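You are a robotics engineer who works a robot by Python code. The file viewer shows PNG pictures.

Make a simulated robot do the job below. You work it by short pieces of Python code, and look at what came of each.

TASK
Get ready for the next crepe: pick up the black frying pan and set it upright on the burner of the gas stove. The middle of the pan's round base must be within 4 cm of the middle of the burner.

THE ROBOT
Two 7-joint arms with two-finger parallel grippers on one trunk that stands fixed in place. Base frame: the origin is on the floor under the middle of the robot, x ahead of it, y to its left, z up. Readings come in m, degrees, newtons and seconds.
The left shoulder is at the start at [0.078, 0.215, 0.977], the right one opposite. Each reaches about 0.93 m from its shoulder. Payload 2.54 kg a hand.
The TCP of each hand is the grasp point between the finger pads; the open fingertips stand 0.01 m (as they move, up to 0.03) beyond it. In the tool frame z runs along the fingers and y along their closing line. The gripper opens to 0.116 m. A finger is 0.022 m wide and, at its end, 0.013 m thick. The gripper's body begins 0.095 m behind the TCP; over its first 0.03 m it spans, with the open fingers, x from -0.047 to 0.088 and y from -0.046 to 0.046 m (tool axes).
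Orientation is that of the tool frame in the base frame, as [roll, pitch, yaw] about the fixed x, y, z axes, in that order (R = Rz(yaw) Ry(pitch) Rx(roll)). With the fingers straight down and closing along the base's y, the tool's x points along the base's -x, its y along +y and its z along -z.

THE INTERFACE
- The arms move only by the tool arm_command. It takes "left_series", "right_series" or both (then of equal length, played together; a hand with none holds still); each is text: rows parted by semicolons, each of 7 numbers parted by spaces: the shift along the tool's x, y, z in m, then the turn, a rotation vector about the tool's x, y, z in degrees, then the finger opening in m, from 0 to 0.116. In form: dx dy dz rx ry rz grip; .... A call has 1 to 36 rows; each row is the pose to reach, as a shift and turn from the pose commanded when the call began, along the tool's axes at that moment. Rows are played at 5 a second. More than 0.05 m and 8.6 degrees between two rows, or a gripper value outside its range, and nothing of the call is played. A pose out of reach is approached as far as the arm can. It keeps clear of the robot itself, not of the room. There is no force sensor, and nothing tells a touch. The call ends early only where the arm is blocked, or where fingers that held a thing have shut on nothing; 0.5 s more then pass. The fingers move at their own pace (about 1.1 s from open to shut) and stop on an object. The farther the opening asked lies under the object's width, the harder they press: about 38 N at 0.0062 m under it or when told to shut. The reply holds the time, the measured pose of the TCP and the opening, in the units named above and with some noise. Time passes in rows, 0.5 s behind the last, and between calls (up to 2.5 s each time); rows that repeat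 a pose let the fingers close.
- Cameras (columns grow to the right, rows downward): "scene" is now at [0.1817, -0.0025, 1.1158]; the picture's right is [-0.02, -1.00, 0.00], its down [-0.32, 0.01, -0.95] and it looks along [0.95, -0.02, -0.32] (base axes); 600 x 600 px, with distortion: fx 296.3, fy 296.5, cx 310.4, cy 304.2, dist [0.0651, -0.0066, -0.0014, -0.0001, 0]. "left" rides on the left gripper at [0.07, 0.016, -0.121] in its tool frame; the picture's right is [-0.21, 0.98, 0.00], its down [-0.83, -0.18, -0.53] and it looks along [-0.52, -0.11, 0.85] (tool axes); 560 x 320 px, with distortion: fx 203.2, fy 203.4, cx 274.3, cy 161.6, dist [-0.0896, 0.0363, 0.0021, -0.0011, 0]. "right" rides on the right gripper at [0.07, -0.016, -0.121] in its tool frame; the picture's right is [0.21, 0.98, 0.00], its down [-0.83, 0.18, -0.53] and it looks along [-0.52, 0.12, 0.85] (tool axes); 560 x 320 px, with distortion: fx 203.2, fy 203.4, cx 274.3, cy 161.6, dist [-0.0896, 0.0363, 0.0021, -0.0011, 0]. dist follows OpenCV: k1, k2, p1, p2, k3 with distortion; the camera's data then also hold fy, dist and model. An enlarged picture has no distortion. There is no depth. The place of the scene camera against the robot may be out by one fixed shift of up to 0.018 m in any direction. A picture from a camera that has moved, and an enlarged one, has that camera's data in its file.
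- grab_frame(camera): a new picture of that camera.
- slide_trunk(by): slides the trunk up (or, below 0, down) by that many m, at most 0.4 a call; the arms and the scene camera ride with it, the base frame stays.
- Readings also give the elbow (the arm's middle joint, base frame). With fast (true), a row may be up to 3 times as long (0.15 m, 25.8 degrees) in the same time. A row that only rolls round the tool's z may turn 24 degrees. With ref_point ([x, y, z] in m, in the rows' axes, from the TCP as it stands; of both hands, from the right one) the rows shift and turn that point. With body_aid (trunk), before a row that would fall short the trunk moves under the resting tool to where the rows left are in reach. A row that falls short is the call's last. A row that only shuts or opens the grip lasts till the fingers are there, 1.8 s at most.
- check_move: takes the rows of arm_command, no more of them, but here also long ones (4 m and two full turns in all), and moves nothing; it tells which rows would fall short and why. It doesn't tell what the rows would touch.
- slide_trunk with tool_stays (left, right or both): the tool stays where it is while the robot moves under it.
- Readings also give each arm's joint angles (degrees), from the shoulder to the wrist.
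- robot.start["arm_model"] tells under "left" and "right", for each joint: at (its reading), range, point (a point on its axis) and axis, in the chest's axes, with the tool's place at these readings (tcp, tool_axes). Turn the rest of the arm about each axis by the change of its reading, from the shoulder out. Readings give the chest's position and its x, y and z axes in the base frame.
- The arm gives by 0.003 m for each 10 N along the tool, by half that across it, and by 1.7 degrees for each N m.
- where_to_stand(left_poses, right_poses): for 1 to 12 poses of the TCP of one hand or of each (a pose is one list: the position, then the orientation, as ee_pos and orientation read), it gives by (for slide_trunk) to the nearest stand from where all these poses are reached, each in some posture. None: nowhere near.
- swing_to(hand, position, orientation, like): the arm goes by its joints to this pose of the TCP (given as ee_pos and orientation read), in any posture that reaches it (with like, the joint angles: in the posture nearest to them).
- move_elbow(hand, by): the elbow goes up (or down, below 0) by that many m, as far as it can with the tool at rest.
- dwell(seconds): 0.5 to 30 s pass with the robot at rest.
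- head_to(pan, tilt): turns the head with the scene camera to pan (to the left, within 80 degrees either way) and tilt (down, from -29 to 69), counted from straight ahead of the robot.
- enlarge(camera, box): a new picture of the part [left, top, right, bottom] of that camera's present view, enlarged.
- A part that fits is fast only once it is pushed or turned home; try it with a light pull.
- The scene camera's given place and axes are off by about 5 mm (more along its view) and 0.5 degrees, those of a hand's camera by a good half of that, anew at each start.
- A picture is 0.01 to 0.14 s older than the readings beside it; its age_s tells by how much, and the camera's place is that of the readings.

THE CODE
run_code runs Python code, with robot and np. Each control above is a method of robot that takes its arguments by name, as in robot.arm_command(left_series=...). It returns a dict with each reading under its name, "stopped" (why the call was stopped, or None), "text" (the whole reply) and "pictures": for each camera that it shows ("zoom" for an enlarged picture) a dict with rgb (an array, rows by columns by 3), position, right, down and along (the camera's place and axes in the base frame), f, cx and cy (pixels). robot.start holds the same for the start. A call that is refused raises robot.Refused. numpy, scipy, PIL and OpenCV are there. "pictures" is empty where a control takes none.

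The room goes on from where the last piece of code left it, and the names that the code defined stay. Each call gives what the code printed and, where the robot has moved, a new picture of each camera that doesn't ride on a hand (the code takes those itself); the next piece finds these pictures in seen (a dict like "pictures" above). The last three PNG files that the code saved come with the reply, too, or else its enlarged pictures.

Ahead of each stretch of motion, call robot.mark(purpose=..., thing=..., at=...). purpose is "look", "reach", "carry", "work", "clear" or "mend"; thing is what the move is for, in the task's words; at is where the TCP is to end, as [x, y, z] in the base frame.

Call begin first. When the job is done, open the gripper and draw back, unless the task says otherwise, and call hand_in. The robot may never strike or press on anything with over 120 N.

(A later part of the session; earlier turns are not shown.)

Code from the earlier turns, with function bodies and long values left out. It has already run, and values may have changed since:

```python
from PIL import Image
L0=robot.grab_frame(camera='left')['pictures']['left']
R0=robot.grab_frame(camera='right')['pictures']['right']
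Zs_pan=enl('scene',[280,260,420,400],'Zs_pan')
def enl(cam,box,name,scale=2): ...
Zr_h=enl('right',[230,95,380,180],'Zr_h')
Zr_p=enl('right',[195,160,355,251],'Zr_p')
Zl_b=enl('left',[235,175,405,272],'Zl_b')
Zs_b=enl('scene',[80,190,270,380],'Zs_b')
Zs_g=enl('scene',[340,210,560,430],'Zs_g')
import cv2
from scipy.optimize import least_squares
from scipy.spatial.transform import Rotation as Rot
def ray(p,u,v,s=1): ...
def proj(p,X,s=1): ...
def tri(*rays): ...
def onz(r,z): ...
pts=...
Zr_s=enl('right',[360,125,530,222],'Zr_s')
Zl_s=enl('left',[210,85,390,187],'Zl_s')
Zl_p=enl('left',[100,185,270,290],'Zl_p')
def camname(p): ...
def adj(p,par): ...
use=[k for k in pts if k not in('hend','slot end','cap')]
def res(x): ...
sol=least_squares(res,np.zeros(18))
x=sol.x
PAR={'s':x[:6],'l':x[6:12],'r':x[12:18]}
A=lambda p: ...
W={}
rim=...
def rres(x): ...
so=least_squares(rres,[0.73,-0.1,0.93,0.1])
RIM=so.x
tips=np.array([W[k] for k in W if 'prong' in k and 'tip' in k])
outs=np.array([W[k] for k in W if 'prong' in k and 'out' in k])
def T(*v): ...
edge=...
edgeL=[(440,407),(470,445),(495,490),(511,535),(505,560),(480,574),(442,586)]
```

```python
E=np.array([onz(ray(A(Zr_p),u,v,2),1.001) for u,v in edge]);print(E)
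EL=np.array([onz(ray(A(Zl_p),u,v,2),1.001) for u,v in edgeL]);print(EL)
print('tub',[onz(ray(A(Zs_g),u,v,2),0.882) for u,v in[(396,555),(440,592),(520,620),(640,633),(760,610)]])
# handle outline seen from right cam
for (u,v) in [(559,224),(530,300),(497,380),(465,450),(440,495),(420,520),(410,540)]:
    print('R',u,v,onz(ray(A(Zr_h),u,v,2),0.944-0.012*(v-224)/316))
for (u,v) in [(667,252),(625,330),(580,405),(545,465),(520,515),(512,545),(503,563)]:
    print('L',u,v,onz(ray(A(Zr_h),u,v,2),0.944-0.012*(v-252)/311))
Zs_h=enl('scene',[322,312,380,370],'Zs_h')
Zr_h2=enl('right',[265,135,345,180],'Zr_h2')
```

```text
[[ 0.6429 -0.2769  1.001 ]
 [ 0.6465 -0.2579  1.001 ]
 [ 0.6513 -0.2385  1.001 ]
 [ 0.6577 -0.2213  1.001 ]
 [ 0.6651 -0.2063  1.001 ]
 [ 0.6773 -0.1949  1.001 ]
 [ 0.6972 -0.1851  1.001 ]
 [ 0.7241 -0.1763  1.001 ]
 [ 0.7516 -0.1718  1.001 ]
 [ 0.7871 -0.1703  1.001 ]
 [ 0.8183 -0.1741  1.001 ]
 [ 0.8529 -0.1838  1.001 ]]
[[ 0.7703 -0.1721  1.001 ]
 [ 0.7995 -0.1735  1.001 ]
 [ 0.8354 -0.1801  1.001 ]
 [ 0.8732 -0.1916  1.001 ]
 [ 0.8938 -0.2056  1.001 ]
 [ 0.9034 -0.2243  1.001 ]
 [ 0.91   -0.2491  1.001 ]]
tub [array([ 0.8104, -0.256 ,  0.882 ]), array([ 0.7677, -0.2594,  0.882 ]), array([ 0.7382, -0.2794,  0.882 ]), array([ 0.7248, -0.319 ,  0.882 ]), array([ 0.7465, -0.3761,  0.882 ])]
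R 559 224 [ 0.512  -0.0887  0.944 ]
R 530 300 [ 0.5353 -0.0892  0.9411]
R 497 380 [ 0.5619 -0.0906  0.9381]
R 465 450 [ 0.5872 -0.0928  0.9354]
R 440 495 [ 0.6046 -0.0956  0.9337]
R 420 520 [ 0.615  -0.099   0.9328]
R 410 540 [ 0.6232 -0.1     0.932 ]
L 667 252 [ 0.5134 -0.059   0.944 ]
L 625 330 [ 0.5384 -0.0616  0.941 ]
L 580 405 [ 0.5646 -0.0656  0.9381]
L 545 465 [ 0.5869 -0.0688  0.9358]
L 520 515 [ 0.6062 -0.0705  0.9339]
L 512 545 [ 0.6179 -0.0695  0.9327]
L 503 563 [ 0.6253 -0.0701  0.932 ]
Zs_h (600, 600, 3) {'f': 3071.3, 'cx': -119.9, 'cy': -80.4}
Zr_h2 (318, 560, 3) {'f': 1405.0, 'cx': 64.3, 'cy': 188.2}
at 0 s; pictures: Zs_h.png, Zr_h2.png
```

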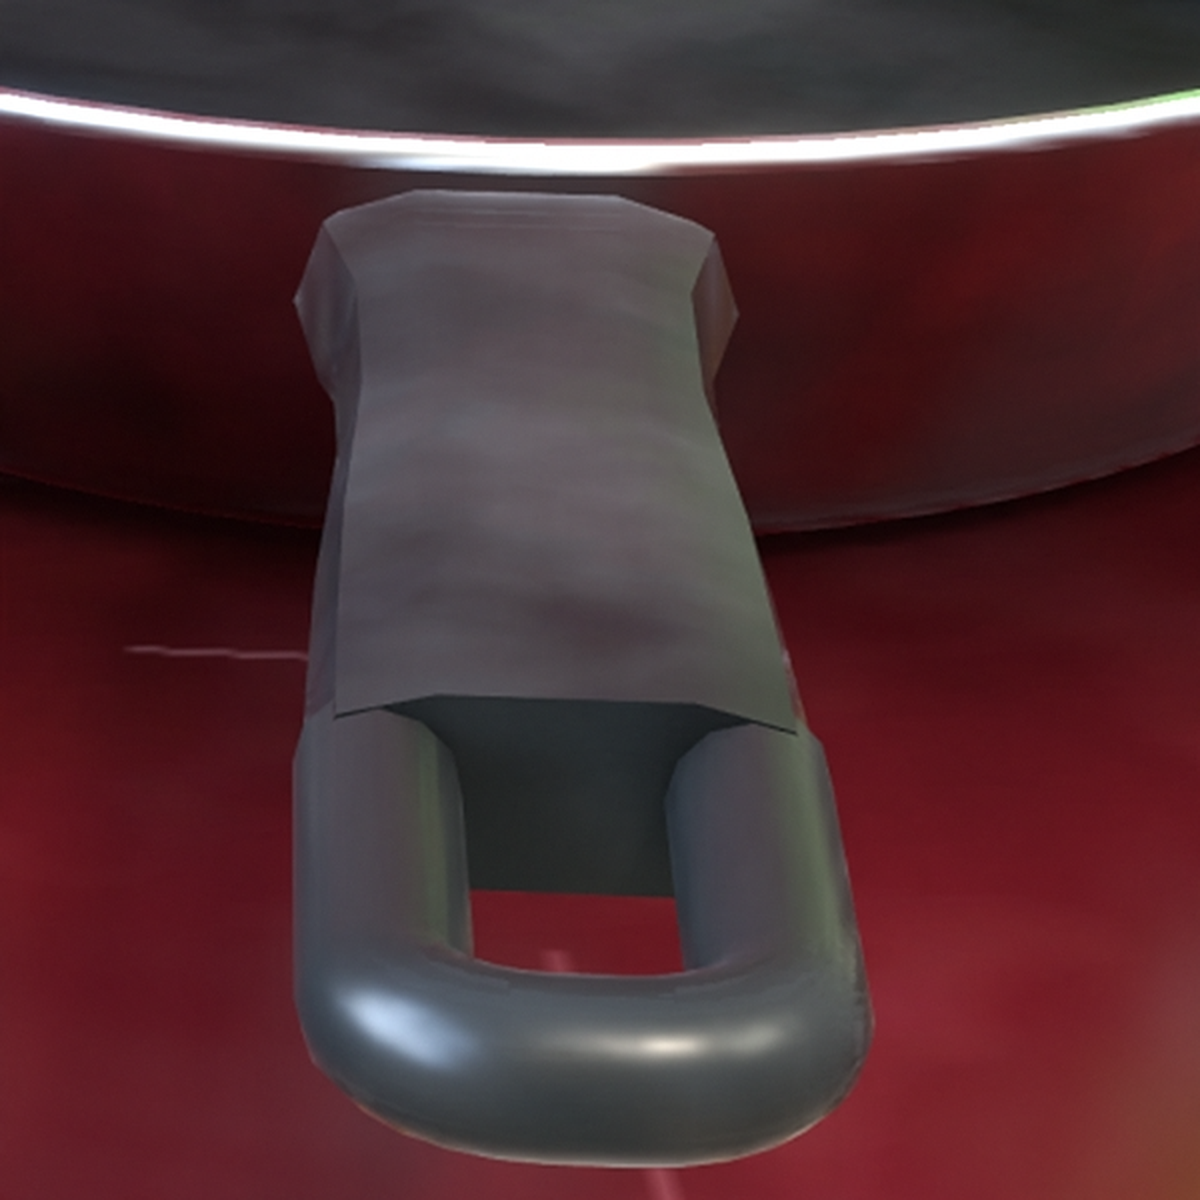

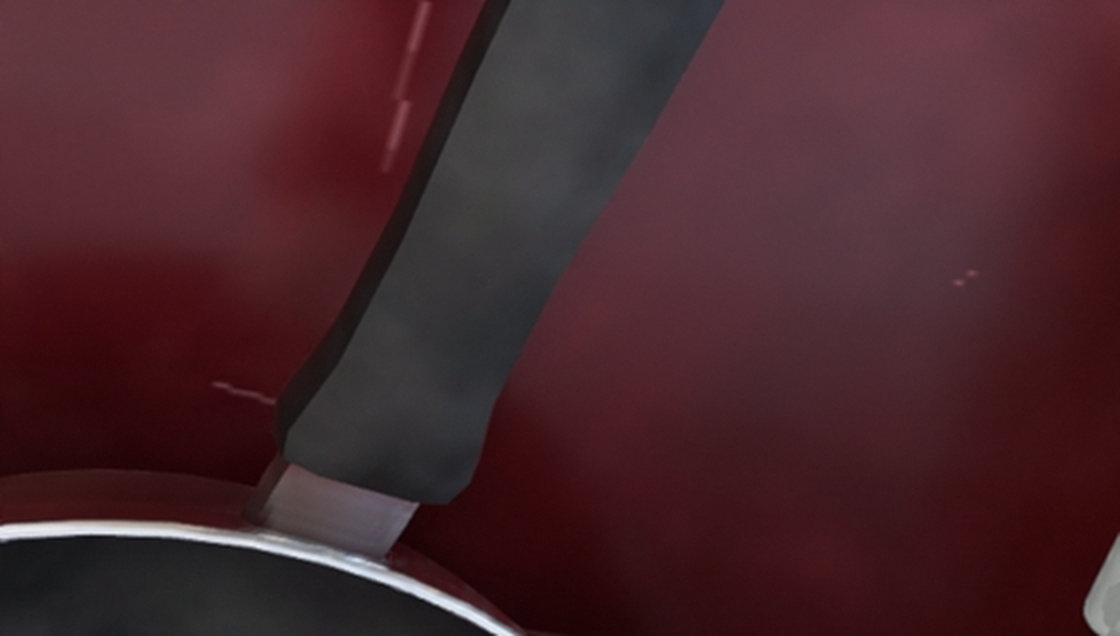

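```python
Zr_f=enl('right',[300,145,510,300],'Zr_f')
Zs_f=enl('scene',[370,0,600,150],'Zs_f')
def Rof(o): return Rot.from_euler('xyz',o,degrees=True).as_matrix()
p0=np.array(robot.start['right_ee_pos']);R0m=Rof(robot.start['right_orientation'])
for u,v in[(709,310),(686,355),(709,398),(745,347),(745,358),(712,410),(742,457),(783,402),(782,412),(743,478),(780,532),(833,475)]:
    o,d=ray(R0,u,v,2);o=R0m.T@(o-p0);d=R0m.T@d
    print(u,v,o+d*(0.058-o[1])/d[1])
# handle section
for n,(u,v),xx in[('top',(565,698),0.512),('bot',(572,893),0.512),('cL',(335,716),0.5129),('cR',(797,734),0.511),('rootL',(295,300),0.625),('rootR',(738,314),0.622),('roottop',(517,193),0.626)]:
    o,d=ray(A(Zs_h),u,v,2);print(n,o+d*(xx-o[0])/d[0])
```

```text
Zr_f (318, 560, 3) {'f': 395.2, 'cx': 11.8, 'cy': 35.5}
Zs_f (600, 600, 3) {'f': 822.9, 'cx': -156.3, 'cy': 817.9}
709 310 [0.0078 0.058  0.0094]
686 355 [-0.0142  0.058   0.0101]
709 398 [-0.0128  0.058  -0.0167]
745 347 [ 0.0117  0.058  -0.0198]
745 358 [ 0.0094  0.058  -0.0224]
712 410 [-0.014   0.058  -0.0213]
742 457 [-0.0107  0.058  -0.0439]
783 402 [ 0.0118  0.058  -0.0445]
782 412 [ 0.0098  0.058  -0.0461]
743 478 [-0.014   0.058  -0.0487]
780 532 [-0.01    0.058  -0.0672]
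833 475 [ 0.012   0.058  -0.0672]
top [ 0.512  -0.0735  0.9457]
bot [ 0.512  -0.0746  0.9321]
cL [ 0.5129 -0.0594  0.9442]
cR [ 0.511  -0.0879  0.9436]
rootL [ 0.625  -0.0688  0.9246]
rootR [ 0.622  -0.1042  0.9244]
roottop [ 0.626  -0.0866  0.9334]
at 0 s; pictures: Zr_f.png, Zs_f.png
```

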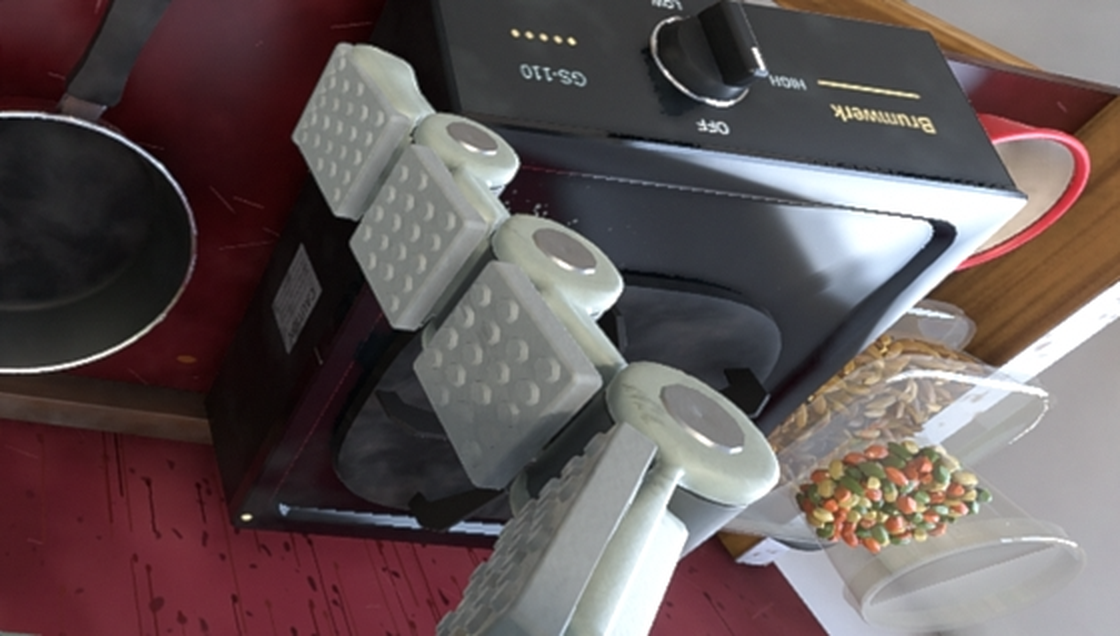

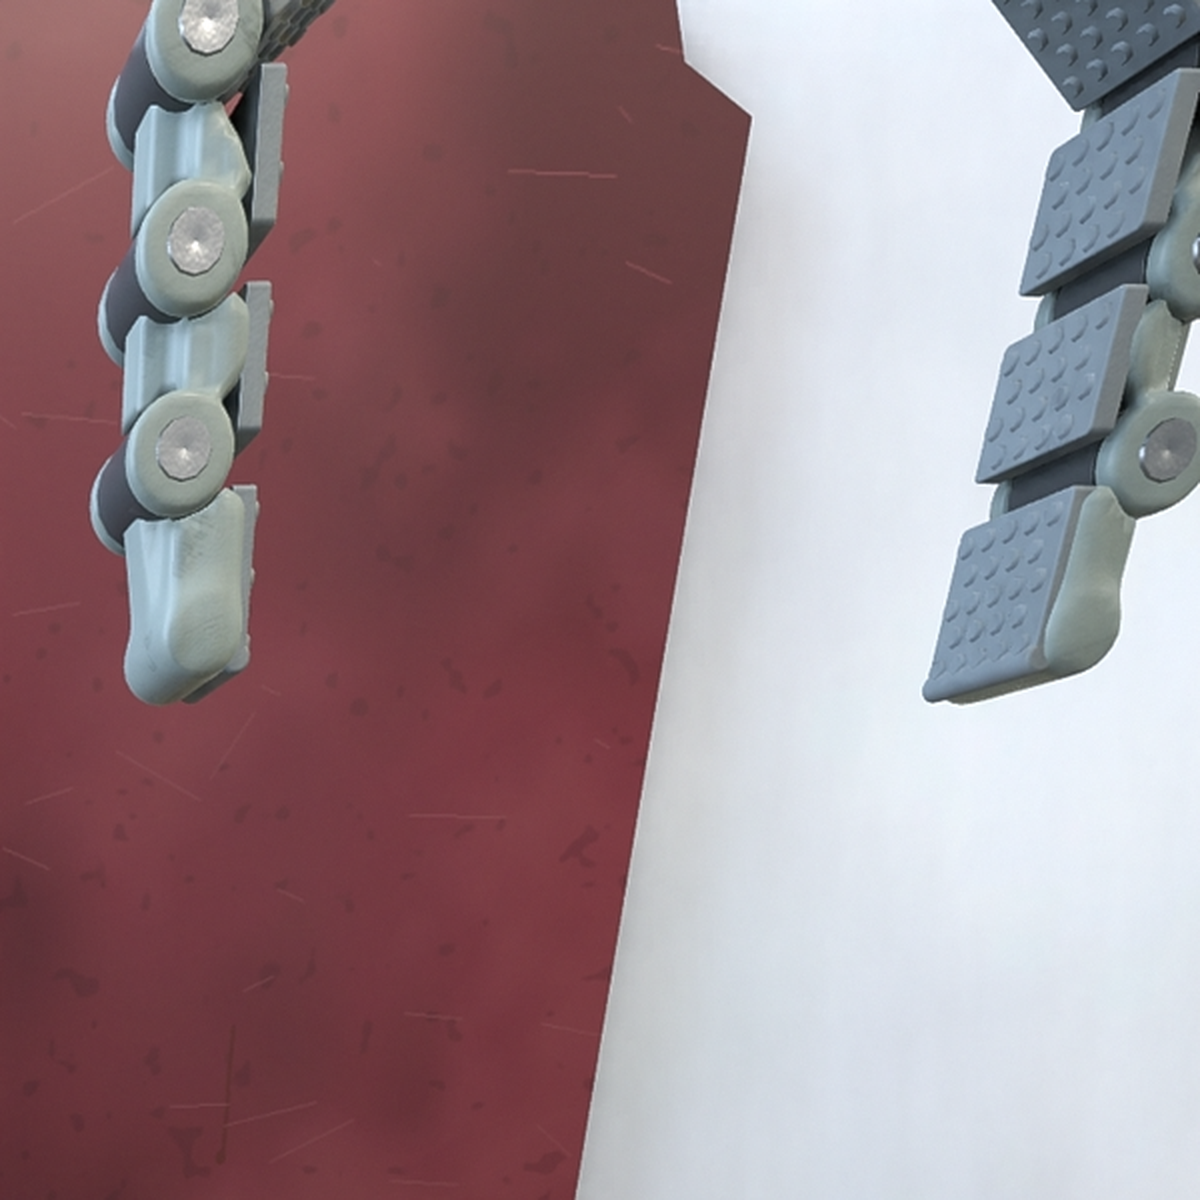

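```python
curveR=np.array([(797,734),(770,620),(745,510),(720,430),(703,380),(692,295),(714,237)],float)
def dcurve(q,C):
    best=1e9
    for a,b in zip(C[:-1],C[1:]):
        t=np.clip((q-a)@(b-a)/((b-a)@(b-a)),0,1);best=min(best,np.linalg.norm(a+t*(b-a)-q))
    return best
for u,v in[(510,0),(470,90),(435,170),(400,250),(365,320),(335,370),(300,415),(287,435)]:
    r=ray(A(Zr_h2),u,v,2);zs=np.arange(0.92,0.96,0.0002)
    ds=[dcurve(proj(A(Zs_h),onz(r,z),2)[0],curveR) for z in zs];i=np.argmin(ds);print(onz(r,zs[i]),round(ds[i],1))
def ori(yaw,tilt,roll=0):
    a=np.radians(tilt);s=np.radians(yaw)
    z=np.array([np.cos(a)*np.cos(s),np.cos(a)*np.sin(s),-np.sin(a)]);x=np.array([np.sin(a)*np.cos(s),np.sin(a)*np.sin(s),np.cos(a)])
    return np.stack([x,np.cross(z,x),z],1)@Rot.from_euler('z',roll,degrees=True).as_matrix()
M=robot.start['arm_model']['right'];CH=np.array(robot.start['chest position'])
def fk(q):
    R=np.eye(3);t=np.zeros(3);P=[]
    for i in range(7):
        pt=np.array(M['point'][i]);P.append(R@pt+t+CH)
        Ri=Rot.from_rotvec(np.array(M['axis'][i])*np.radians(q[i]-M['at'][i])).as_matrix()
        t=R@(pt-Ri@pt)+t;R=R@Ri
    return R@np.array(M['tcp'])+t+CH,R@np.array(M['tool_axes']).T,np.array(P)
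rng=np.array(M['range'])
def ik(p,R,q0):
    def f(q):
        a,b,_=fk(q);return np.r_[(a-p)*1000,Rot.from_matrix(b@R.T).as_rotvec()*300,(q-q0)*0.02,(q-rng.mean(1))*0.003]
    s=least_squares(f,np.clip(q0,rng[:,0]+.01,rng[:,1]-.01),bounds=(rng[:,0],rng[:,1]));return s.x,np.abs(s.fun[:6]).max()
def series(poses,p0,Rm):
    rows=[];pp,Rp=p0,Rm;mx=[0,0]
    for p,R,g in poses:
        d=Rm.T@(p-p0);rv=Rot.from_matrix(Rm.T@R).as_rotvec(degrees=True)
        mx=[max(mx[0],np.linalg.norm(p-pp)),max(mx[1],np.degrees(Rot.from_matrix(Rp.T@R).magnitude()))];pp,Rp=p,R
        rows.append(' '.join('%.5f'%v for v in d)+' '+' '.join('%.3f'%v for v in rv)+' %.4f'%g)
    print(len(rows),'rows, max step',mx)
    return '; '.join(rows)
YAW=-6.4;TILT=40
Rg=ori(YAW,TILT);Cg=np.array([0.583,-0.082,0.9298]);Pg=Cg-0.005*Rg[:,2]
Ppre=Pg-0.06*Rg[:,2]+np.array([0,0,0.02])
def trap(n,e=3):
    w=np.array([min(1,(i+1)/(e+1),(n-i)/(e+1)) for i in range(n)]);return np.cumsum(w)/w.sum()
for sg in(1,-1):
    poses=[]
    for t in trap(26,2):
        p=p0+(Ppre-p0)*np.array([t,t,t**1.3])
        poses.append((p,ori(YAW*t,90+(TILT-90)*t,sg*180*(1-t)),0.116+(0.066-0.116)*np.clip((t-0.4)/0.5,0,1)))
    q=np.array(M['at'])
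    for i,(p,R,g) in enumerate(poses):
        q,e=ik(p,R,q)
        if i%5==0:print(q.round(),round(e,2),fk(q)[2][3])
    print(sg,robot.check_move(right_series=series(poses,p0,R0m))['text'])
```

```text
[ 0.536  -0.0902  0.942 ] 0.6
[ 0.5512 -0.0915  0.941 ] 0.1
[ 0.5655 -0.0926  0.9396] 0.7
[ 0.5805 -0.0937  0.938 ] 0.6
[ 0.594  -0.0955  0.937 ] 0.2
[ 0.6024 -0.0981  0.9392] 1.5
[ 0.6147 -0.1003  0.9342] 3.1
[ 0.6201 -0.101   0.9322] 7.7
[ 153.   28. -114.   72.  -40.  115. -138.] 0.0 [ 0.2282 -0.3608  1.2581]
[ 145.   32.  -98.   82.  -54.  111. -162.] 0.0 [ 0.256  -0.3863  1.2257]
[ 123.   34.  -68.  102.  -75.  115. -172.] 33.65 [ 0.3279 -0.3935  1.1465]
[ 120.   27.  -70.  125.  -86.  115. -172.] 96.37 [ 0.354  -0.3562  1.1412]
[ 170.    1. -147.  138. -128.   37. -172.] 99.0 [ 0.1558 -0.208   1.3184]
[ 170.  -18. -147.  141. -141.   43. -172.] 99.29 [ 0.1521 -0.0942  1.2972]
26 rows, max step [np.float64(0.011319682664051285), np.float64(7.61055897583992)]
1 right hand would fall short: row 9, 10, 11, 12, 13, 14, 15, 16, 17, 18, 19, 20, 21, 22, 23, 24, 25, 26 (row 9: joint 6, 7 at its end (1 is at the shoulder); short by 0.004 m and 3.0 degrees; another posture of the arm reaches the last pose; with body_aid the robot looks for a place from which the rows are in reach)
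[ 153.   28. -114.   72.  -40.  115. -133.] 0.0 [ 0.2282 -0.3608  1.2581]
[ 154.   30. -112.   82.  -46.  104.  -93.] 0.0 [ 0.2203 -0.3757  1.254 ]
[ 155.   33. -113.   94.  -54.   92.  -48.] 0.0 [ 0.2128 -0.3887  1.25  ]
[ 156.   33. -116.  107.  -65.   80.    0.] 0.0 [ 0.2105 -0.3922  1.2488]
[ 154.   31. -118.  117.  -80.   71.   53.] 0.0 [ 0.2204 -0.3817  1.2504]
[ 148.   28. -118.  124.  -97.   71.   99.] 0.0 [ 0.2524 -0.3662  1.2408]
26 rows, max step [np.float64(0.011319682664051285), np.float64(8.040488362444371)]
-1 right hand would fall short: row 25, 26 (row 25: joint 6, 7 at its end (1 is at the shoulder); short by 0.003 m and 112.0 degrees; another posture of the arm reaches the last pose; with body_aid the robot looks for a place from which the rows are in reach)
at 0 s; pictures: scene
```

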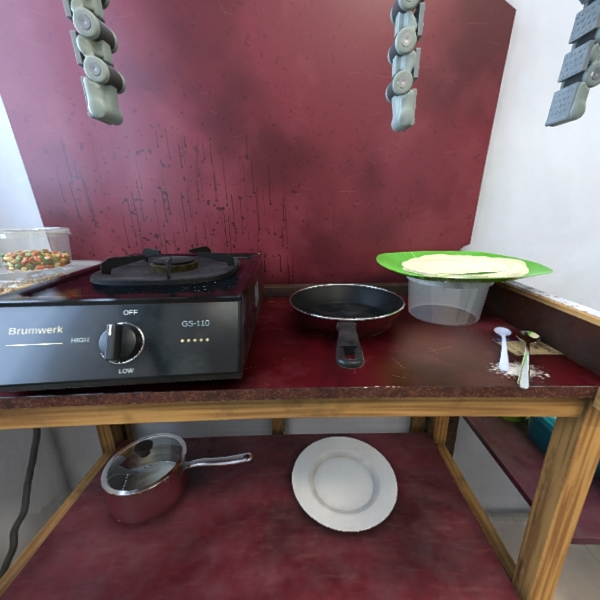

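```python
from scipy.interpolate import PchipInterpolator
def series(poses,p0,Rm):
    rows=[];pp,Rp=p0,Rm;mx=[0,0];prev=np.zeros(3)
    for p,R,g in poses:
        d=Rm.T@(p-p0);rv=Rot.from_matrix(Rm.T@R).as_rotvec(degrees=True)
        n=np.linalg.norm(rv)
        if n>90:
            alt=rv*(1-360/n)
            if np.linalg.norm(alt-prev)<np.linalg.norm(rv-prev):rv=alt
        prev=rv
        mx=[max(mx[0],np.linalg.norm(p-pp)),max(mx[1],np.degrees(Rot.from_matrix(Rp.T@R).magnitude()))];pp,Rp=p,R
        rows.append(' '.join('%.5f'%v for v in d)+' '+' '.join('%.3f'%v for v in rv)+' %.4f'%g)
    print(len(rows),'rows, max step',np.round(mx,4))
    return '; '.join(rows)
Cg=np.array([0.584,-0.082,0.9315]);Pg=Cg-0.005*Rg[:,2]
Ppre=Pg-0.05*Rg[:,2]+np.array([0,0,0.025])
appr=[]
for t in trap(27,2):
    p=p0+(Ppre-p0)*np.array([t,t,t**1.2])
    appr.append((p,ori(YAW*t,90+(TILT-90)*t,-180*(1-t)),0.116+(0.066-0.116)*np.clip((t-0.4)/0.4,0,1)))
C0=np.array([RIM[0],RIM[1],0.8815])
off=Rg.T@(Pg-C0)
def panpose(cx,cy,h,yaw):
    R=ori(yaw,TILT);return np.array([cx,cy,0.8815+h])+R@off,R
keys=[(C0[0],C0[1],0,YAW),(0.745,-0.095,0.022,-5),(0.68,-0.074,0.032,3),(0.625,-0.068,0.06,12),(0.62,-0.066,0.125,16),(0.635,-0.02,0.175,21),(0.70,0.13,0.185,31),(0.7553,0.237,0.17,38),(0.7553,0.237,0.145,38)]
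test=appr[1::2]+[appr[-1],(Pg,Rg,0.066)]+[(*panpose(*k),0.066) for k in keys]
print(robot.check_move(right_series=series(test,p0,R0m))['text'])
q=np.array(M['at'])
for p,R,g in test:
    q,e=ik(p,R,q);print(p,q.round(),round(e,2),fk(q)[2][3],fk(q)[2][5])
```

```text
24 rows, max step [ 0.1453 15.4354]
every row is in reach
[ 0.4569 -0.1575  1.1801] [ 154.   28. -114.   74.  -41.  113. -128.] 0.0 [ 0.2256 -0.3621  1.2587] [ 0.4487 -0.1574  1.4149]
[ 0.464  -0.1508  1.169 ] [ 155.   29. -116.   78.  -42.  108. -113.] 0.0 [ 0.218  -0.3665  1.2603] [ 0.4395 -0.1505  1.4027]
[ 0.4711 -0.1441  1.1562] [ 157.   29. -117.   82.  -44.  102.  -97.] 0.0 [ 0.2105 -0.3708  1.2616] [ 0.4303 -0.1432  1.3877]
[ 0.4782 -0.1374  1.1424] [ 158.   30. -119.   87.  -46.   97.  -80.] 0.0 [ 0.2032 -0.3741  1.263 ] [ 0.4214 -0.1357  1.3704]
[ 0.4853 -0.1307  1.1277] [ 160.   30. -121.   92.  -48.   91.  -64.] 0.0 [ 0.1962 -0.3761  1.2648] [ 0.4128 -0.1278  1.3512]
[ 0.4924 -0.1241  1.1123] [ 161.   30. -123.   96.  -50.   85.  -47.] 0.0 [ 0.1896 -0.3764  1.2673] [ 0.4046 -0.1198  1.3302]
[ 0.4995 -0.1174  1.0964] [ 162.   30. -125.  101.  -53.   79.  -29.] 0.0 [ 0.1833 -0.3743  1.2708] [ 0.3967 -0.1114  1.3077]
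[ 0.5066 -0.1107  1.08  ] [ 164.   29. -127.  105.  -56.   73.  -11.] 0.0 [ 0.1774 -0.3693  1.2754] [ 0.3895 -0.1029  1.2835]
[ 0.5137 -0.104   1.0631] [ 165.   27. -130.  109.  -60.   67.    8.] 0.0 [ 0.1719 -0.3606  1.2815] [ 0.3828 -0.0941  1.258 ]
[ 0.5208 -0.0973  1.0458] [ 167.   25. -133.  113.  -64.   60.   28.] 0.0 [ 0.167  -0.3472  1.289 ] [ 0.3767 -0.0851  1.2311]
[ 0.5279 -0.0907  1.0281] [ 168.   21. -136.  117.  -69.   54.   50.] 0.0 [ 0.1633 -0.3286  1.2972] [ 0.3714 -0.076   1.2029]
[ 0.535  -0.084   1.0102] [ 168.   17. -138.  120.  -76.   49.   73.] 0.0 [ 0.1623 -0.3052  1.3048] [ 0.3669 -0.0667  1.1735]
[ 0.5409 -0.0784  0.9949] [ 168.   14. -140.  122.  -83.   46.   95.] 0.01 [ 0.1665 -0.2855  1.3085] [ 0.3638 -0.0589  1.1481]
[ 0.5421 -0.0773  0.9919] [ 167.   13. -139.  123.  -85.   46.   99.] 0.0 [ 0.1699 -0.2841  1.3079] [ 0.3633 -0.0573  1.143 ]
[ 0.5802 -0.0816  0.9347] [ 157.   11. -143.  121.  -99.   44.  109.] 0.0 [ 0.2273 -0.2727  1.2887] [ 0.4014 -0.0615  1.0858]
[ 0.5802 -0.0816  0.9347] [ 156.   12. -142.  121. -100.   46.  109.] 0.0 [ 0.2309 -0.2782  1.2859] [ 0.4014 -0.0615  1.0858]
[ 0.5654 -0.0788  0.9567] [ 159.   15. -139.  122.  -96.   47.  104.] 0.0 [ 0.2148 -0.2948  1.2895] [ 0.3861 -0.0631  1.1078]
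[ 0.4999 -0.0829  0.9667] [ 166.   24. -136.  134.  -96.   47.  101.] 0.0 [ 0.1705 -0.3466  1.2882] [ 0.3202 -0.0924  1.1178]
[ 0.4485 -0.105   0.9947] [ 170.   43. -130.  141.  -90.   52.   83.] 0.0 [ 0.1377 -0.4415  1.2376] [ 0.2725 -0.1425  1.1458]
[ 0.4465 -0.1152  1.0597] [ 170.   50. -123.  134.  -77.   60.   64.] 0.0 [ 0.1302 -0.4739  1.2074] [ 0.2735 -0.1649  1.2108]
[ 0.4665 -0.0842  1.1097] [ 166.   46. -117.  123.  -71.   60.   55.] 0.0 [ 0.1509 -0.4534  1.2232] [ 0.2985 -0.1487  1.2608]
[0.5452 0.0376 1.1197] [ 151.   27. -112.  104.  -71.   51.   47.] 0.0 [ 0.2393 -0.3597  1.2524] [ 0.3909 -0.0552  1.2708]
[0.6129 0.1264 1.1047] [ 139.   14. -109.   85.  -70.   48.   36.] 0.0 [ 0.3087 -0.283   1.2321] [0.4711 0.0155 1.2558]
[0.6129 0.1264 1.0797] [ 138.   15. -110.   89.  -73.   45.   39.] 0.0 [ 0.3124 -0.2859  1.2278] [0.4711 0.0155 1.2308]
at 0 s; pictures: scene
```

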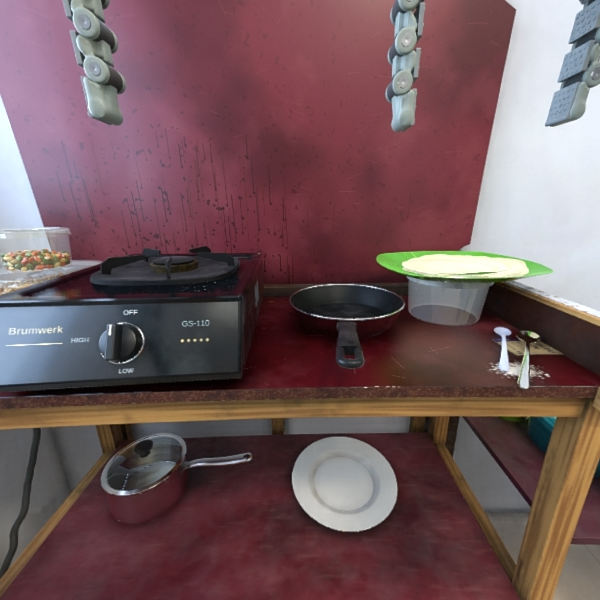

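```python
s=series(appr,p0,R0m)
c=robot.check_move(right_series=s)['text'];print(c)
def show(r): print({k:v for k,v in r.items() if k not in('pictures','text','chest axes')})
def grab(cam,name,scale=2):
    z=robot.grab_frame(camera=cam)['pictures'][cam]
    im=Image.fromarray(z['rgb']); im.resize((im.width*scale,im.height*scale),Image.LANCZOS).save(name+'.png');return z
if 'every row' in c:
    robot.mark(purpose='reach',thing='black frying pan',at=Pg.round(4).tolist())
    r=robot.arm_command(right_series=s);show(r)
    R1=grab('right','R1')
    Zl1=enl('left',[90,95,260,192],'Zl1')
```

```text
27 rows, max step [0.0103 7.7189]
every row is in reach
{'stopped': None, 'clock': 5.8, 'left_ee_pos': [0.4388, 0.1968, 1.1836], 'left_orientation': [-180.0, 0.0, -180.0], 'left_grip_width': 0.1159, 'left_joint angles': [158.2, 31.4, -120.0, 75.5, -38.5, 115.1, -139.7], 'left_elbow': [0.1991, 0.3824, 1.2602], 'right_ee_pos': [0.5419, -0.0768, 0.9917], 'right_orientation': [-179.9, -50.0, -6.6], 'right_grip_width': 0.0663, 'right_joint angles': [147.7, 28.3, -118.9, 122.8, -97.6, 70.0, 98.6], 'right_elbow': [0.2537, -0.3666, 1.2416], "right joints allow a turn about the tool's z of": [70.0, -270.0], 'trunk travel left (down, up)': [-0.214, 0.075], 'chest position': [0.0486, -0.0001, 0.9768], 'head pan, tilt': [-1.3, 18.5]}
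Zl1 (318, 560, 3) {'f': 631.8, 'cx': 604.4, 'cy': 219.8}
at 6 s; pictures: scene, R1.png, Zl1.png
```

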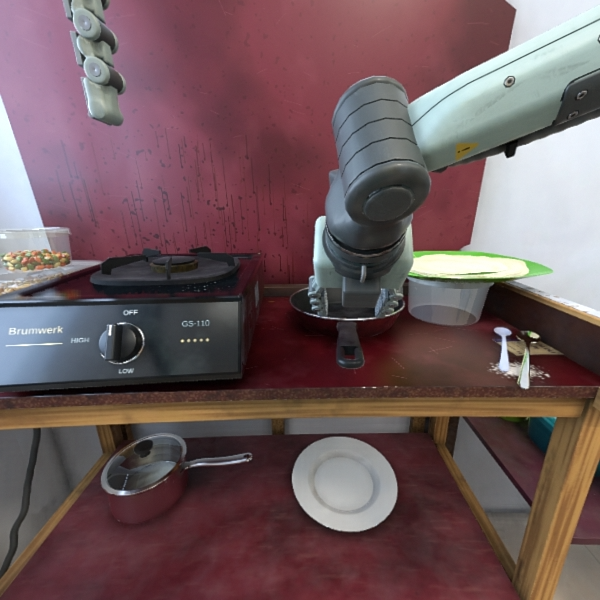

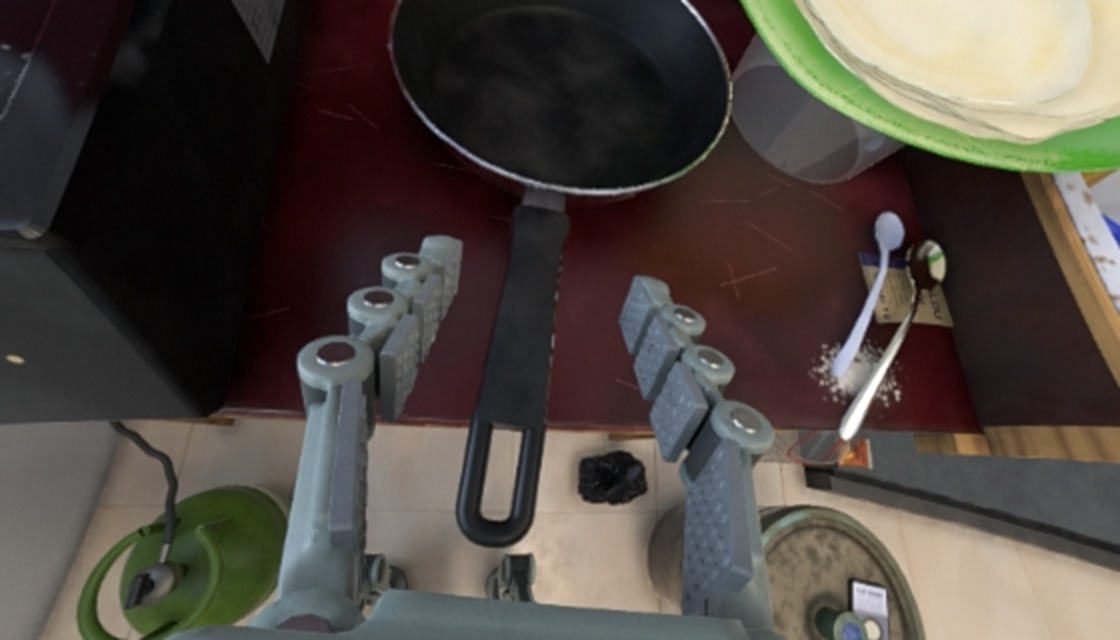

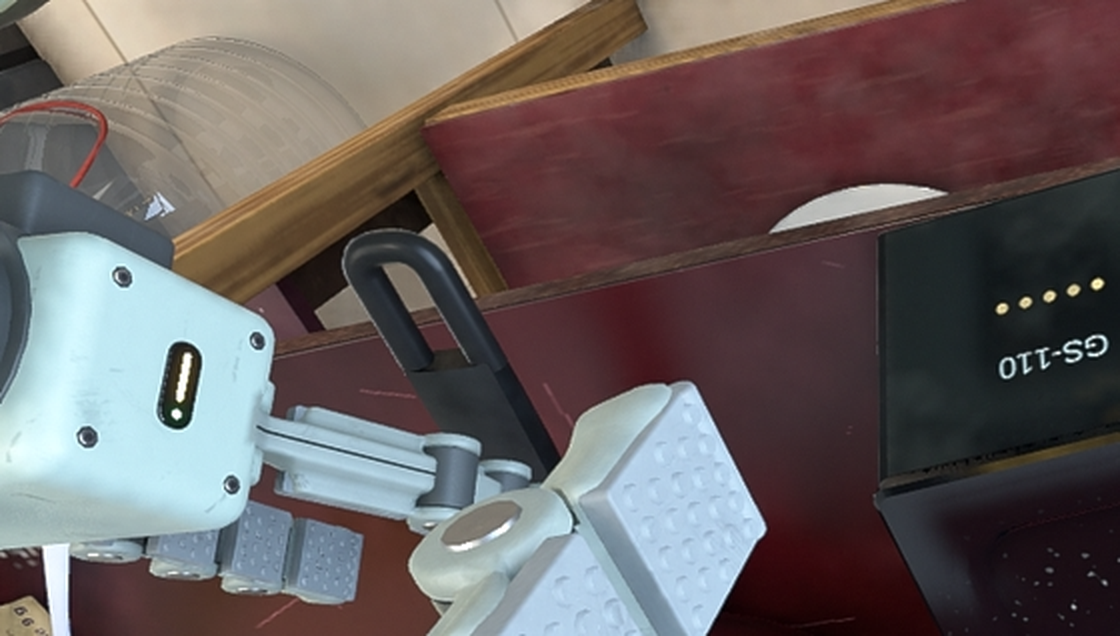

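```python
Zr1=enl('right',[120,90,450,278],'Zr1',2)
def overlay(p,sets,name,s=2):
    im=np.array(Image.fromarray(p['rgb']).resize((p['rgb'].shape[1]*s,p['rgb'].shape[0]*s),Image.LANCZOS))
    for P,col in sets:
        for u,v in proj(p,P,s):
            if abs(u)<5000 and abs(v)<5000: cv2.circle(im,(int(round(u)),int(round(v))),2,col,-1)
    Image.fromarray(im).save(name+'.png')
th=np.linspace(0,2*np.pi,48,endpoint=False)
circ=lambda c,r:np.array(c)+r*np.stack([np.cos(th),np.sin(th),0*th],1)
HP=np.array([W['hcornR'],W['hcornL'],W['hend'],W['slot end'],[0.625,-0.0688,0.9246],[0.622,-0.1042,0.9244],Cg])
overlay(R1,[(circ(RIM[:3],RIM[3]),(0,255,0)),(HP,(255,255,0)),(E,(255,0,0))],'o1')
overlay(Zr1,[(circ(RIM[:3],RIM[3]),(0,255,0)),(HP,(255,255,0))],'o2')
p1=np.array(r['right_ee_pos']);R1m=Rof(r['right_orientation'])
for u,v in[(637,277),(619,320),(632,353),(657,306),(659,316),(634,366),(648,400),(678,350),(680,362),(651,416),(667,462),(706,407)]:
    o,d=ray(R1,u,v,2);o=R1m.T@(o-p1);d=R1m.T@d
    print(u,v,o+d*(0.0332-o[1])/d[1])
```

```text
Zr1 (318, 560, 3) {'f': 325.3, 'cx': 260.2, 'cy': 122.0}
637 277 [0.0128 0.0332 0.0192]
619 320 [-0.0088  0.0332  0.022 ]
632 353 [-0.006   0.0332 -0.0047]
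657 306 [ 0.0165  0.0332 -0.0093]
659 316 [ 0.0154  0.0332 -0.0138]
634 366 [-0.007   0.0332 -0.0108]
648 400 [-0.0044  0.0332 -0.0306]
678 350 [ 0.017   0.0332 -0.0339]
680 362 [ 0.0158  0.0332 -0.0376]
651 416 [-0.0052  0.0332 -0.0364]
667 462 [-0.0038  0.0332 -0.054 ]
706 407 [ 0.0179  0.0332 -0.0563]
at 6 s; pictures: Zr1.png, o1.png, o2.png
```

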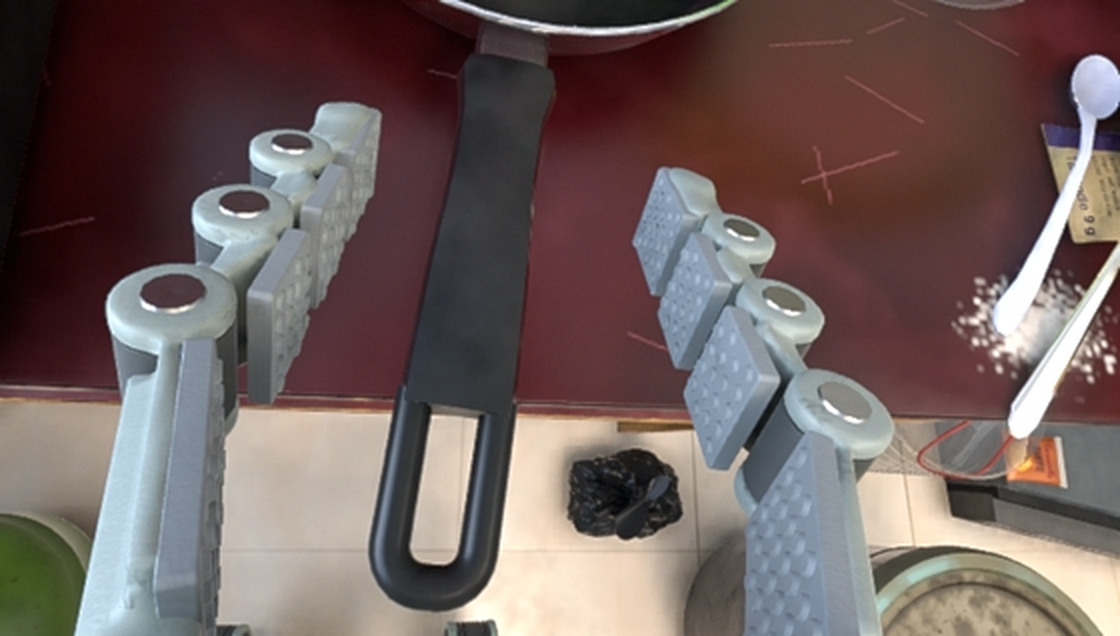

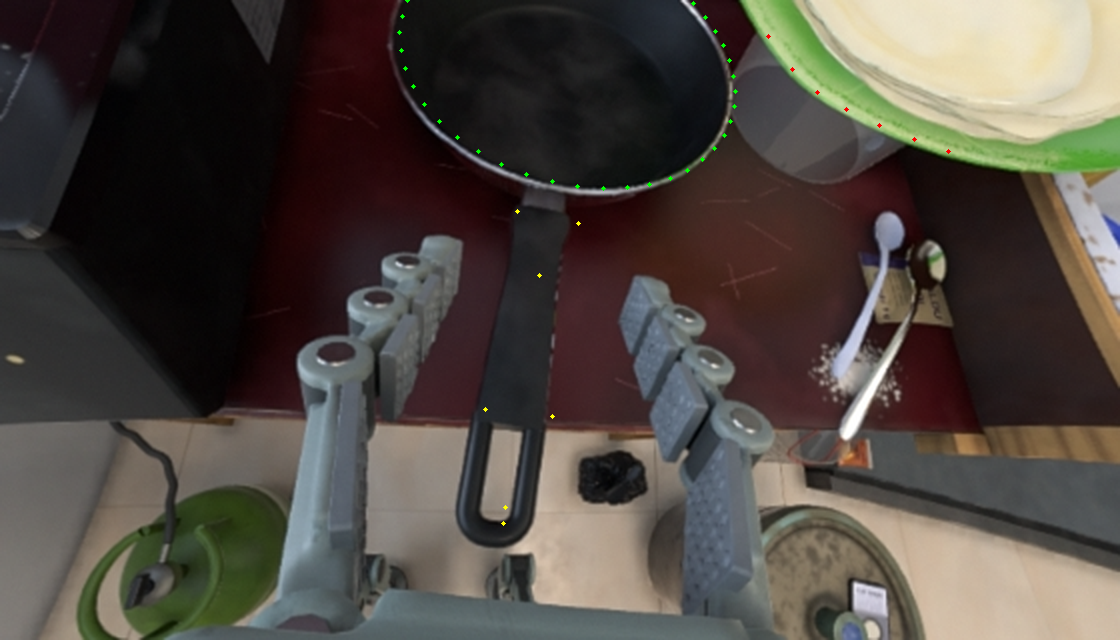

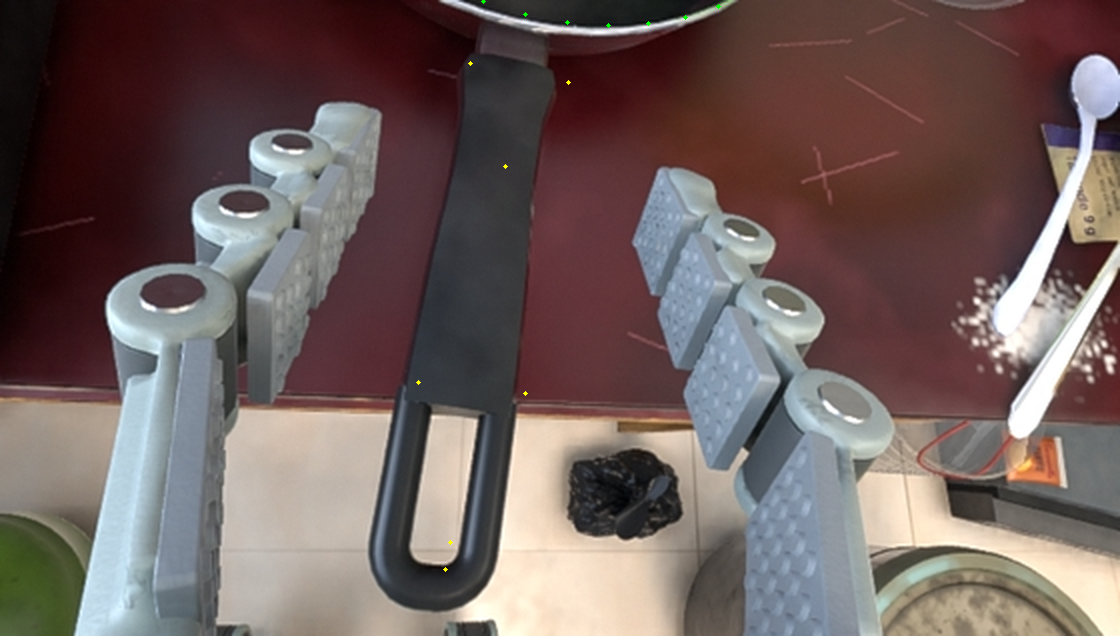

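```python
pts['hcornL'].append((Zr1,405,401));pts['hcornR'].append((Zr1,510,415))
pts['hcornL']=[q for q in pts['hcornL'] if q[0] is not Zs_g]+[(Zs_h,335,716)]
pts['hcornR']=[q for q in pts['hcornR'] if q[0] is not Zs_g]+[(Zs_h,797,734)]
pts['scrA2'].append((Zr1,629,334));pts['scrB'].append((Zr1,769,45));pts['scrB2'].append((Zr1,851,41))
pts['slot end'].append((Zr1,435,565));pts['dot5'].append((R1,15,359))
pts['crossA']=[(Zr1,802,180),(Zs_g,500,773)];pts['crossB']=[(Zr1,897,153),(Zs_g,630,742)]
pts['scrC']=[(Zr1,846,76),(Zs_g,517,693)];pts['scrC2']=[(Zr1,923,122),(Zs_g,653,717)]
pts['scrL']=[(Zr1,93,219),(Zr_h,900,418),(Zs_b,1107,1113)]
pts['scrRoot']=[(Zr1,429,71),(Zs_h,127,649)]
pts['rootL']=[(Zr1,459,74),(Zs_h,295,300)];pts['rootR']=[(Zr1,554,88),(Zs_h,738,314)]
def adj(p,par):
    B=np.stack([p['right'],p['down'],p['along']],1)
    q=dict(p);q['position']=np.array(p['position'])+B@par[:3]
    B2=B@Rot.from_rotvec(par[3:6]).as_matrix()
    q['right'],q['down'],q['along']=B2.T
    return q
def camname(p):
    if p['rgb'].shape[0]==600: return 's'
    return 'l' if np.linalg.norm(np.array(p['position'])-L0['position'])<0.05 else 'r'
use=[k for k in pts if k not in('hend','cap','rootL','rootR')]
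sol=least_squares(res,np.zeros(18),loss='soft_l1',f_scale=2);x=sol.x
PAR={'s':x[:6],'l':x[6:12],'r':x[12:18]}
for k,v in PAR.items():print(k,v[:3],np.degrees(v[3:]))
for k,v in pts.items():
    W[k],e=tri(*[ray(A(p),u,w,2) for p,u,w in v]);print(k,W[k],e)
rim2=rim+[(R1,2,[(393,45),(405,92),(440,135),(490,168),(540,185),(600,192),(660,183),(705,155),(730,100),(715,45)])]
rim=rim2
so=least_squares(rres,[0.73,-0.1,0.93,0.1]);print('rim',so.x,np.abs(so.fun).max());RIM=so.x
tips=np.array([W[k] for k in W if 'prong' in k and 'tip' in k]);outs=np.array([W[k] for k in W if 'prong' in k and 'out' in k])
print(tips.mean(0),outs.mean(0))
for u,v in[(510,0),(470,90),(435,170),(400,250),(365,320)]:
    r_=ray(A(Zr_h2),u,v,2);zs=np.arange(0.92,0.96,0.0002)
    ds=[dcurve(proj(A(Zs_h),onz(r_,z),2)[0],curveR) for z in zs];i=np.argmin(ds);print(onz(r_,zs[i]),round(ds[i],1))
```

```text
s [ 0.0147 -0.0009 -0.0132] [-0.3661 -0.3083  0.0292]
l [-0.0012  0.0001 -0.0009] [ 0.1094 -0.0393  0.0389]
r [ 0.0019 -0.0024  0.0012] [-0.1739  0.0746  0.0105]
scrA [ 0.5345 -0.1593  0.8851] [0.0001 0.0001 0.0001]
dash [ 0.5603 -0.1633  0.885 ] [0.0001 0.0002 0.0001]
scrA2 [ 0.5416 -0.1401  0.8848] [0.0002 0.0002 0.0003]
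dash2 [ 0.5937 -0.155   0.8844] [0. 0.]
scrB [ 0.6799 -0.2112  0.8845] [0.0004 0.0002 0.0004]
scrB2 [ 0.6877 -0.2533  0.8854] [0.0003 0.0002 0.0002]
hcornR [ 0.508  -0.0865  0.9465] [0.0013 0.0006 0.0008 0.0003]
hcornL [ 0.51   -0.0581  0.9474] [0.0001 0.0003 0.0003 0.0003]
slot end [ 0.4711 -0.0686  0.9472] [0.0001 0.0002 0.0001]
hend [ 0.4651 -0.0677  0.9486] [0.0007 0.0003 0.0006]
prongFront tip [0.7049 0.2219 1.0288] [0.0006 0.0006]
prongLeft tip [0.724  0.274  1.0291] [0.0001 0.0001]
prongRight tip [0.7473 0.189  1.0298] [0. 0.]
prongBL tip [0.7761 0.2715 1.0293] [0.0003 0.0003]
prongBR tip [0.7921 0.2203 1.0295] [0.0004 0.0004]
prongLeft out [0.6925 0.3179 1.0287] [0.0002 0.0002]
prongRight out [0.7467 0.1358 1.0292] [0.0006 0.0006]
prongBL out [0.8097 0.3154 1.0286] [0.0003 0.0003]
prongBR out [0.8439 0.2034 1.0292] [0.0001 0.0001]
prongFront out [0.6536 0.2055 1.0293] [0.0002 0.0002]
cap [0.747  0.2357 1.0159] [0.0002 0.0002]
dot5 [0.5244 0.1113 0.9524] [0.0001 0.0002 0.0001 0.0002]
dot1 [0.5226 0.1426 0.9522] [0.0001 0.0001 0.0001]
lineA [0.5163 0.2821 0.9541] [0. 0.]
lineB [0.5131 0.3421 0.9539] [0.0002 0.0002]
knobmark [0.5021 0.213  0.9774] [0.0001 0.0001 0.0001]
backdot [0.8986 0.0965 1.0035] [0.0003 0.0003]
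crossA [ 0.6138 -0.2209  0.8839] [0. 0.]
crossB [ 0.6313 -0.269   0.8851] [0.0002 0.0002]
scrC [ 0.6683 -0.248   0.8852] [0.0001 0.0001]
scrC2 [ 0.6486 -0.2847  0.8853] [0. 0.]
scrL [0.572  0.0565 0.8837] [0.0001 0.0002 0.0002]
scrRoot [ 0.6466 -0.0565  0.8842] [0.0003 0.0003]
rootL [ 0.6198 -0.0672  0.9281] [0.0003 0.0003]
rootR [ 0.6193 -0.1016  0.9267] [0.0007 0.0007]
rim [ 0.7544 -0.0998  0.933   0.1156] 0.0014784138905070414
[0.7489 0.2353 1.0293] [0.7493 0.2356 1.029 ]
[ 0.533  -0.0885  0.9448] 0.6
[ 0.5481 -0.0898  0.9436] 0.5
[ 0.5623 -0.0908  0.9422] 0.4
[ 0.5772 -0.0919  0.9406] 0.3
[ 0.5906 -0.0936  0.9396] 0.6
at 6 s; pictures: none, as the robot has not moved
```

```python
Cg=np.array([0.582,-0.0804,0.9343]);Pg=Cg-0.003*Rg[:,2]
cur=(np.array([0.542,-0.077,0.9918]),Rg)
poses=[]
for t in trap(7,2):
    poses.append((cur[0]+(Pg-cur[0])*t,Rg,0.066))
poses.append((Pg,Rg,0.0))
robot.mark(purpose='reach',thing='black frying pan',at=Pg.round(4).tolist())
r=robot.arm_command(right_series=series(poses,*cur));show(r);cur=(Pg,Rg);print(Pg)
R2=grab('right','R2')
Zl2=enl('left',[90,110,260,207],'Zl2')
```

```text
8 rows, max step [0.0134 0.    ]
{'stopped': None, 'clock': 8.6, 'left_ee_pos': [0.4386, 0.1967, 1.1838], 'left_orientation': [-180.0, 0.0, -180.0], 'left_grip_width': 0.1159, 'left_joint angles': [158.2, 31.3, -120.0, 75.4, -38.4, 115.2, -139.8], 'left_elbow': [0.2012, 0.3802, 1.2601], 'right_ee_pos': [0.5794, -0.0812, 0.9349], 'right_orientation': [-180.0, -49.9, -6.4], 'right_grip_width': 0.0327, 'right_joint angles': [140.5, 26.4, -123.9, 121.3, -107.7, 66.1, 103.2], 'right_elbow': [0.29, -0.3548, 1.2195], "right joints allow a turn about the tool's z of": [70.0, -280.0], 'trunk travel left (down, up)': [-0.214, 0.075], 'chest position': [0.0485, -0.0002, 0.9763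], 'head pan, tilt': [-1.3, 18.5]}
[ 0.5797 -0.0801  0.9362]
Zl2 (318, 560, 3) {'f': 632.5, 'cx': 604.4, 'cy': 170.8}
at 9 s; pictures: scene, R2.png, Zl2.png
```

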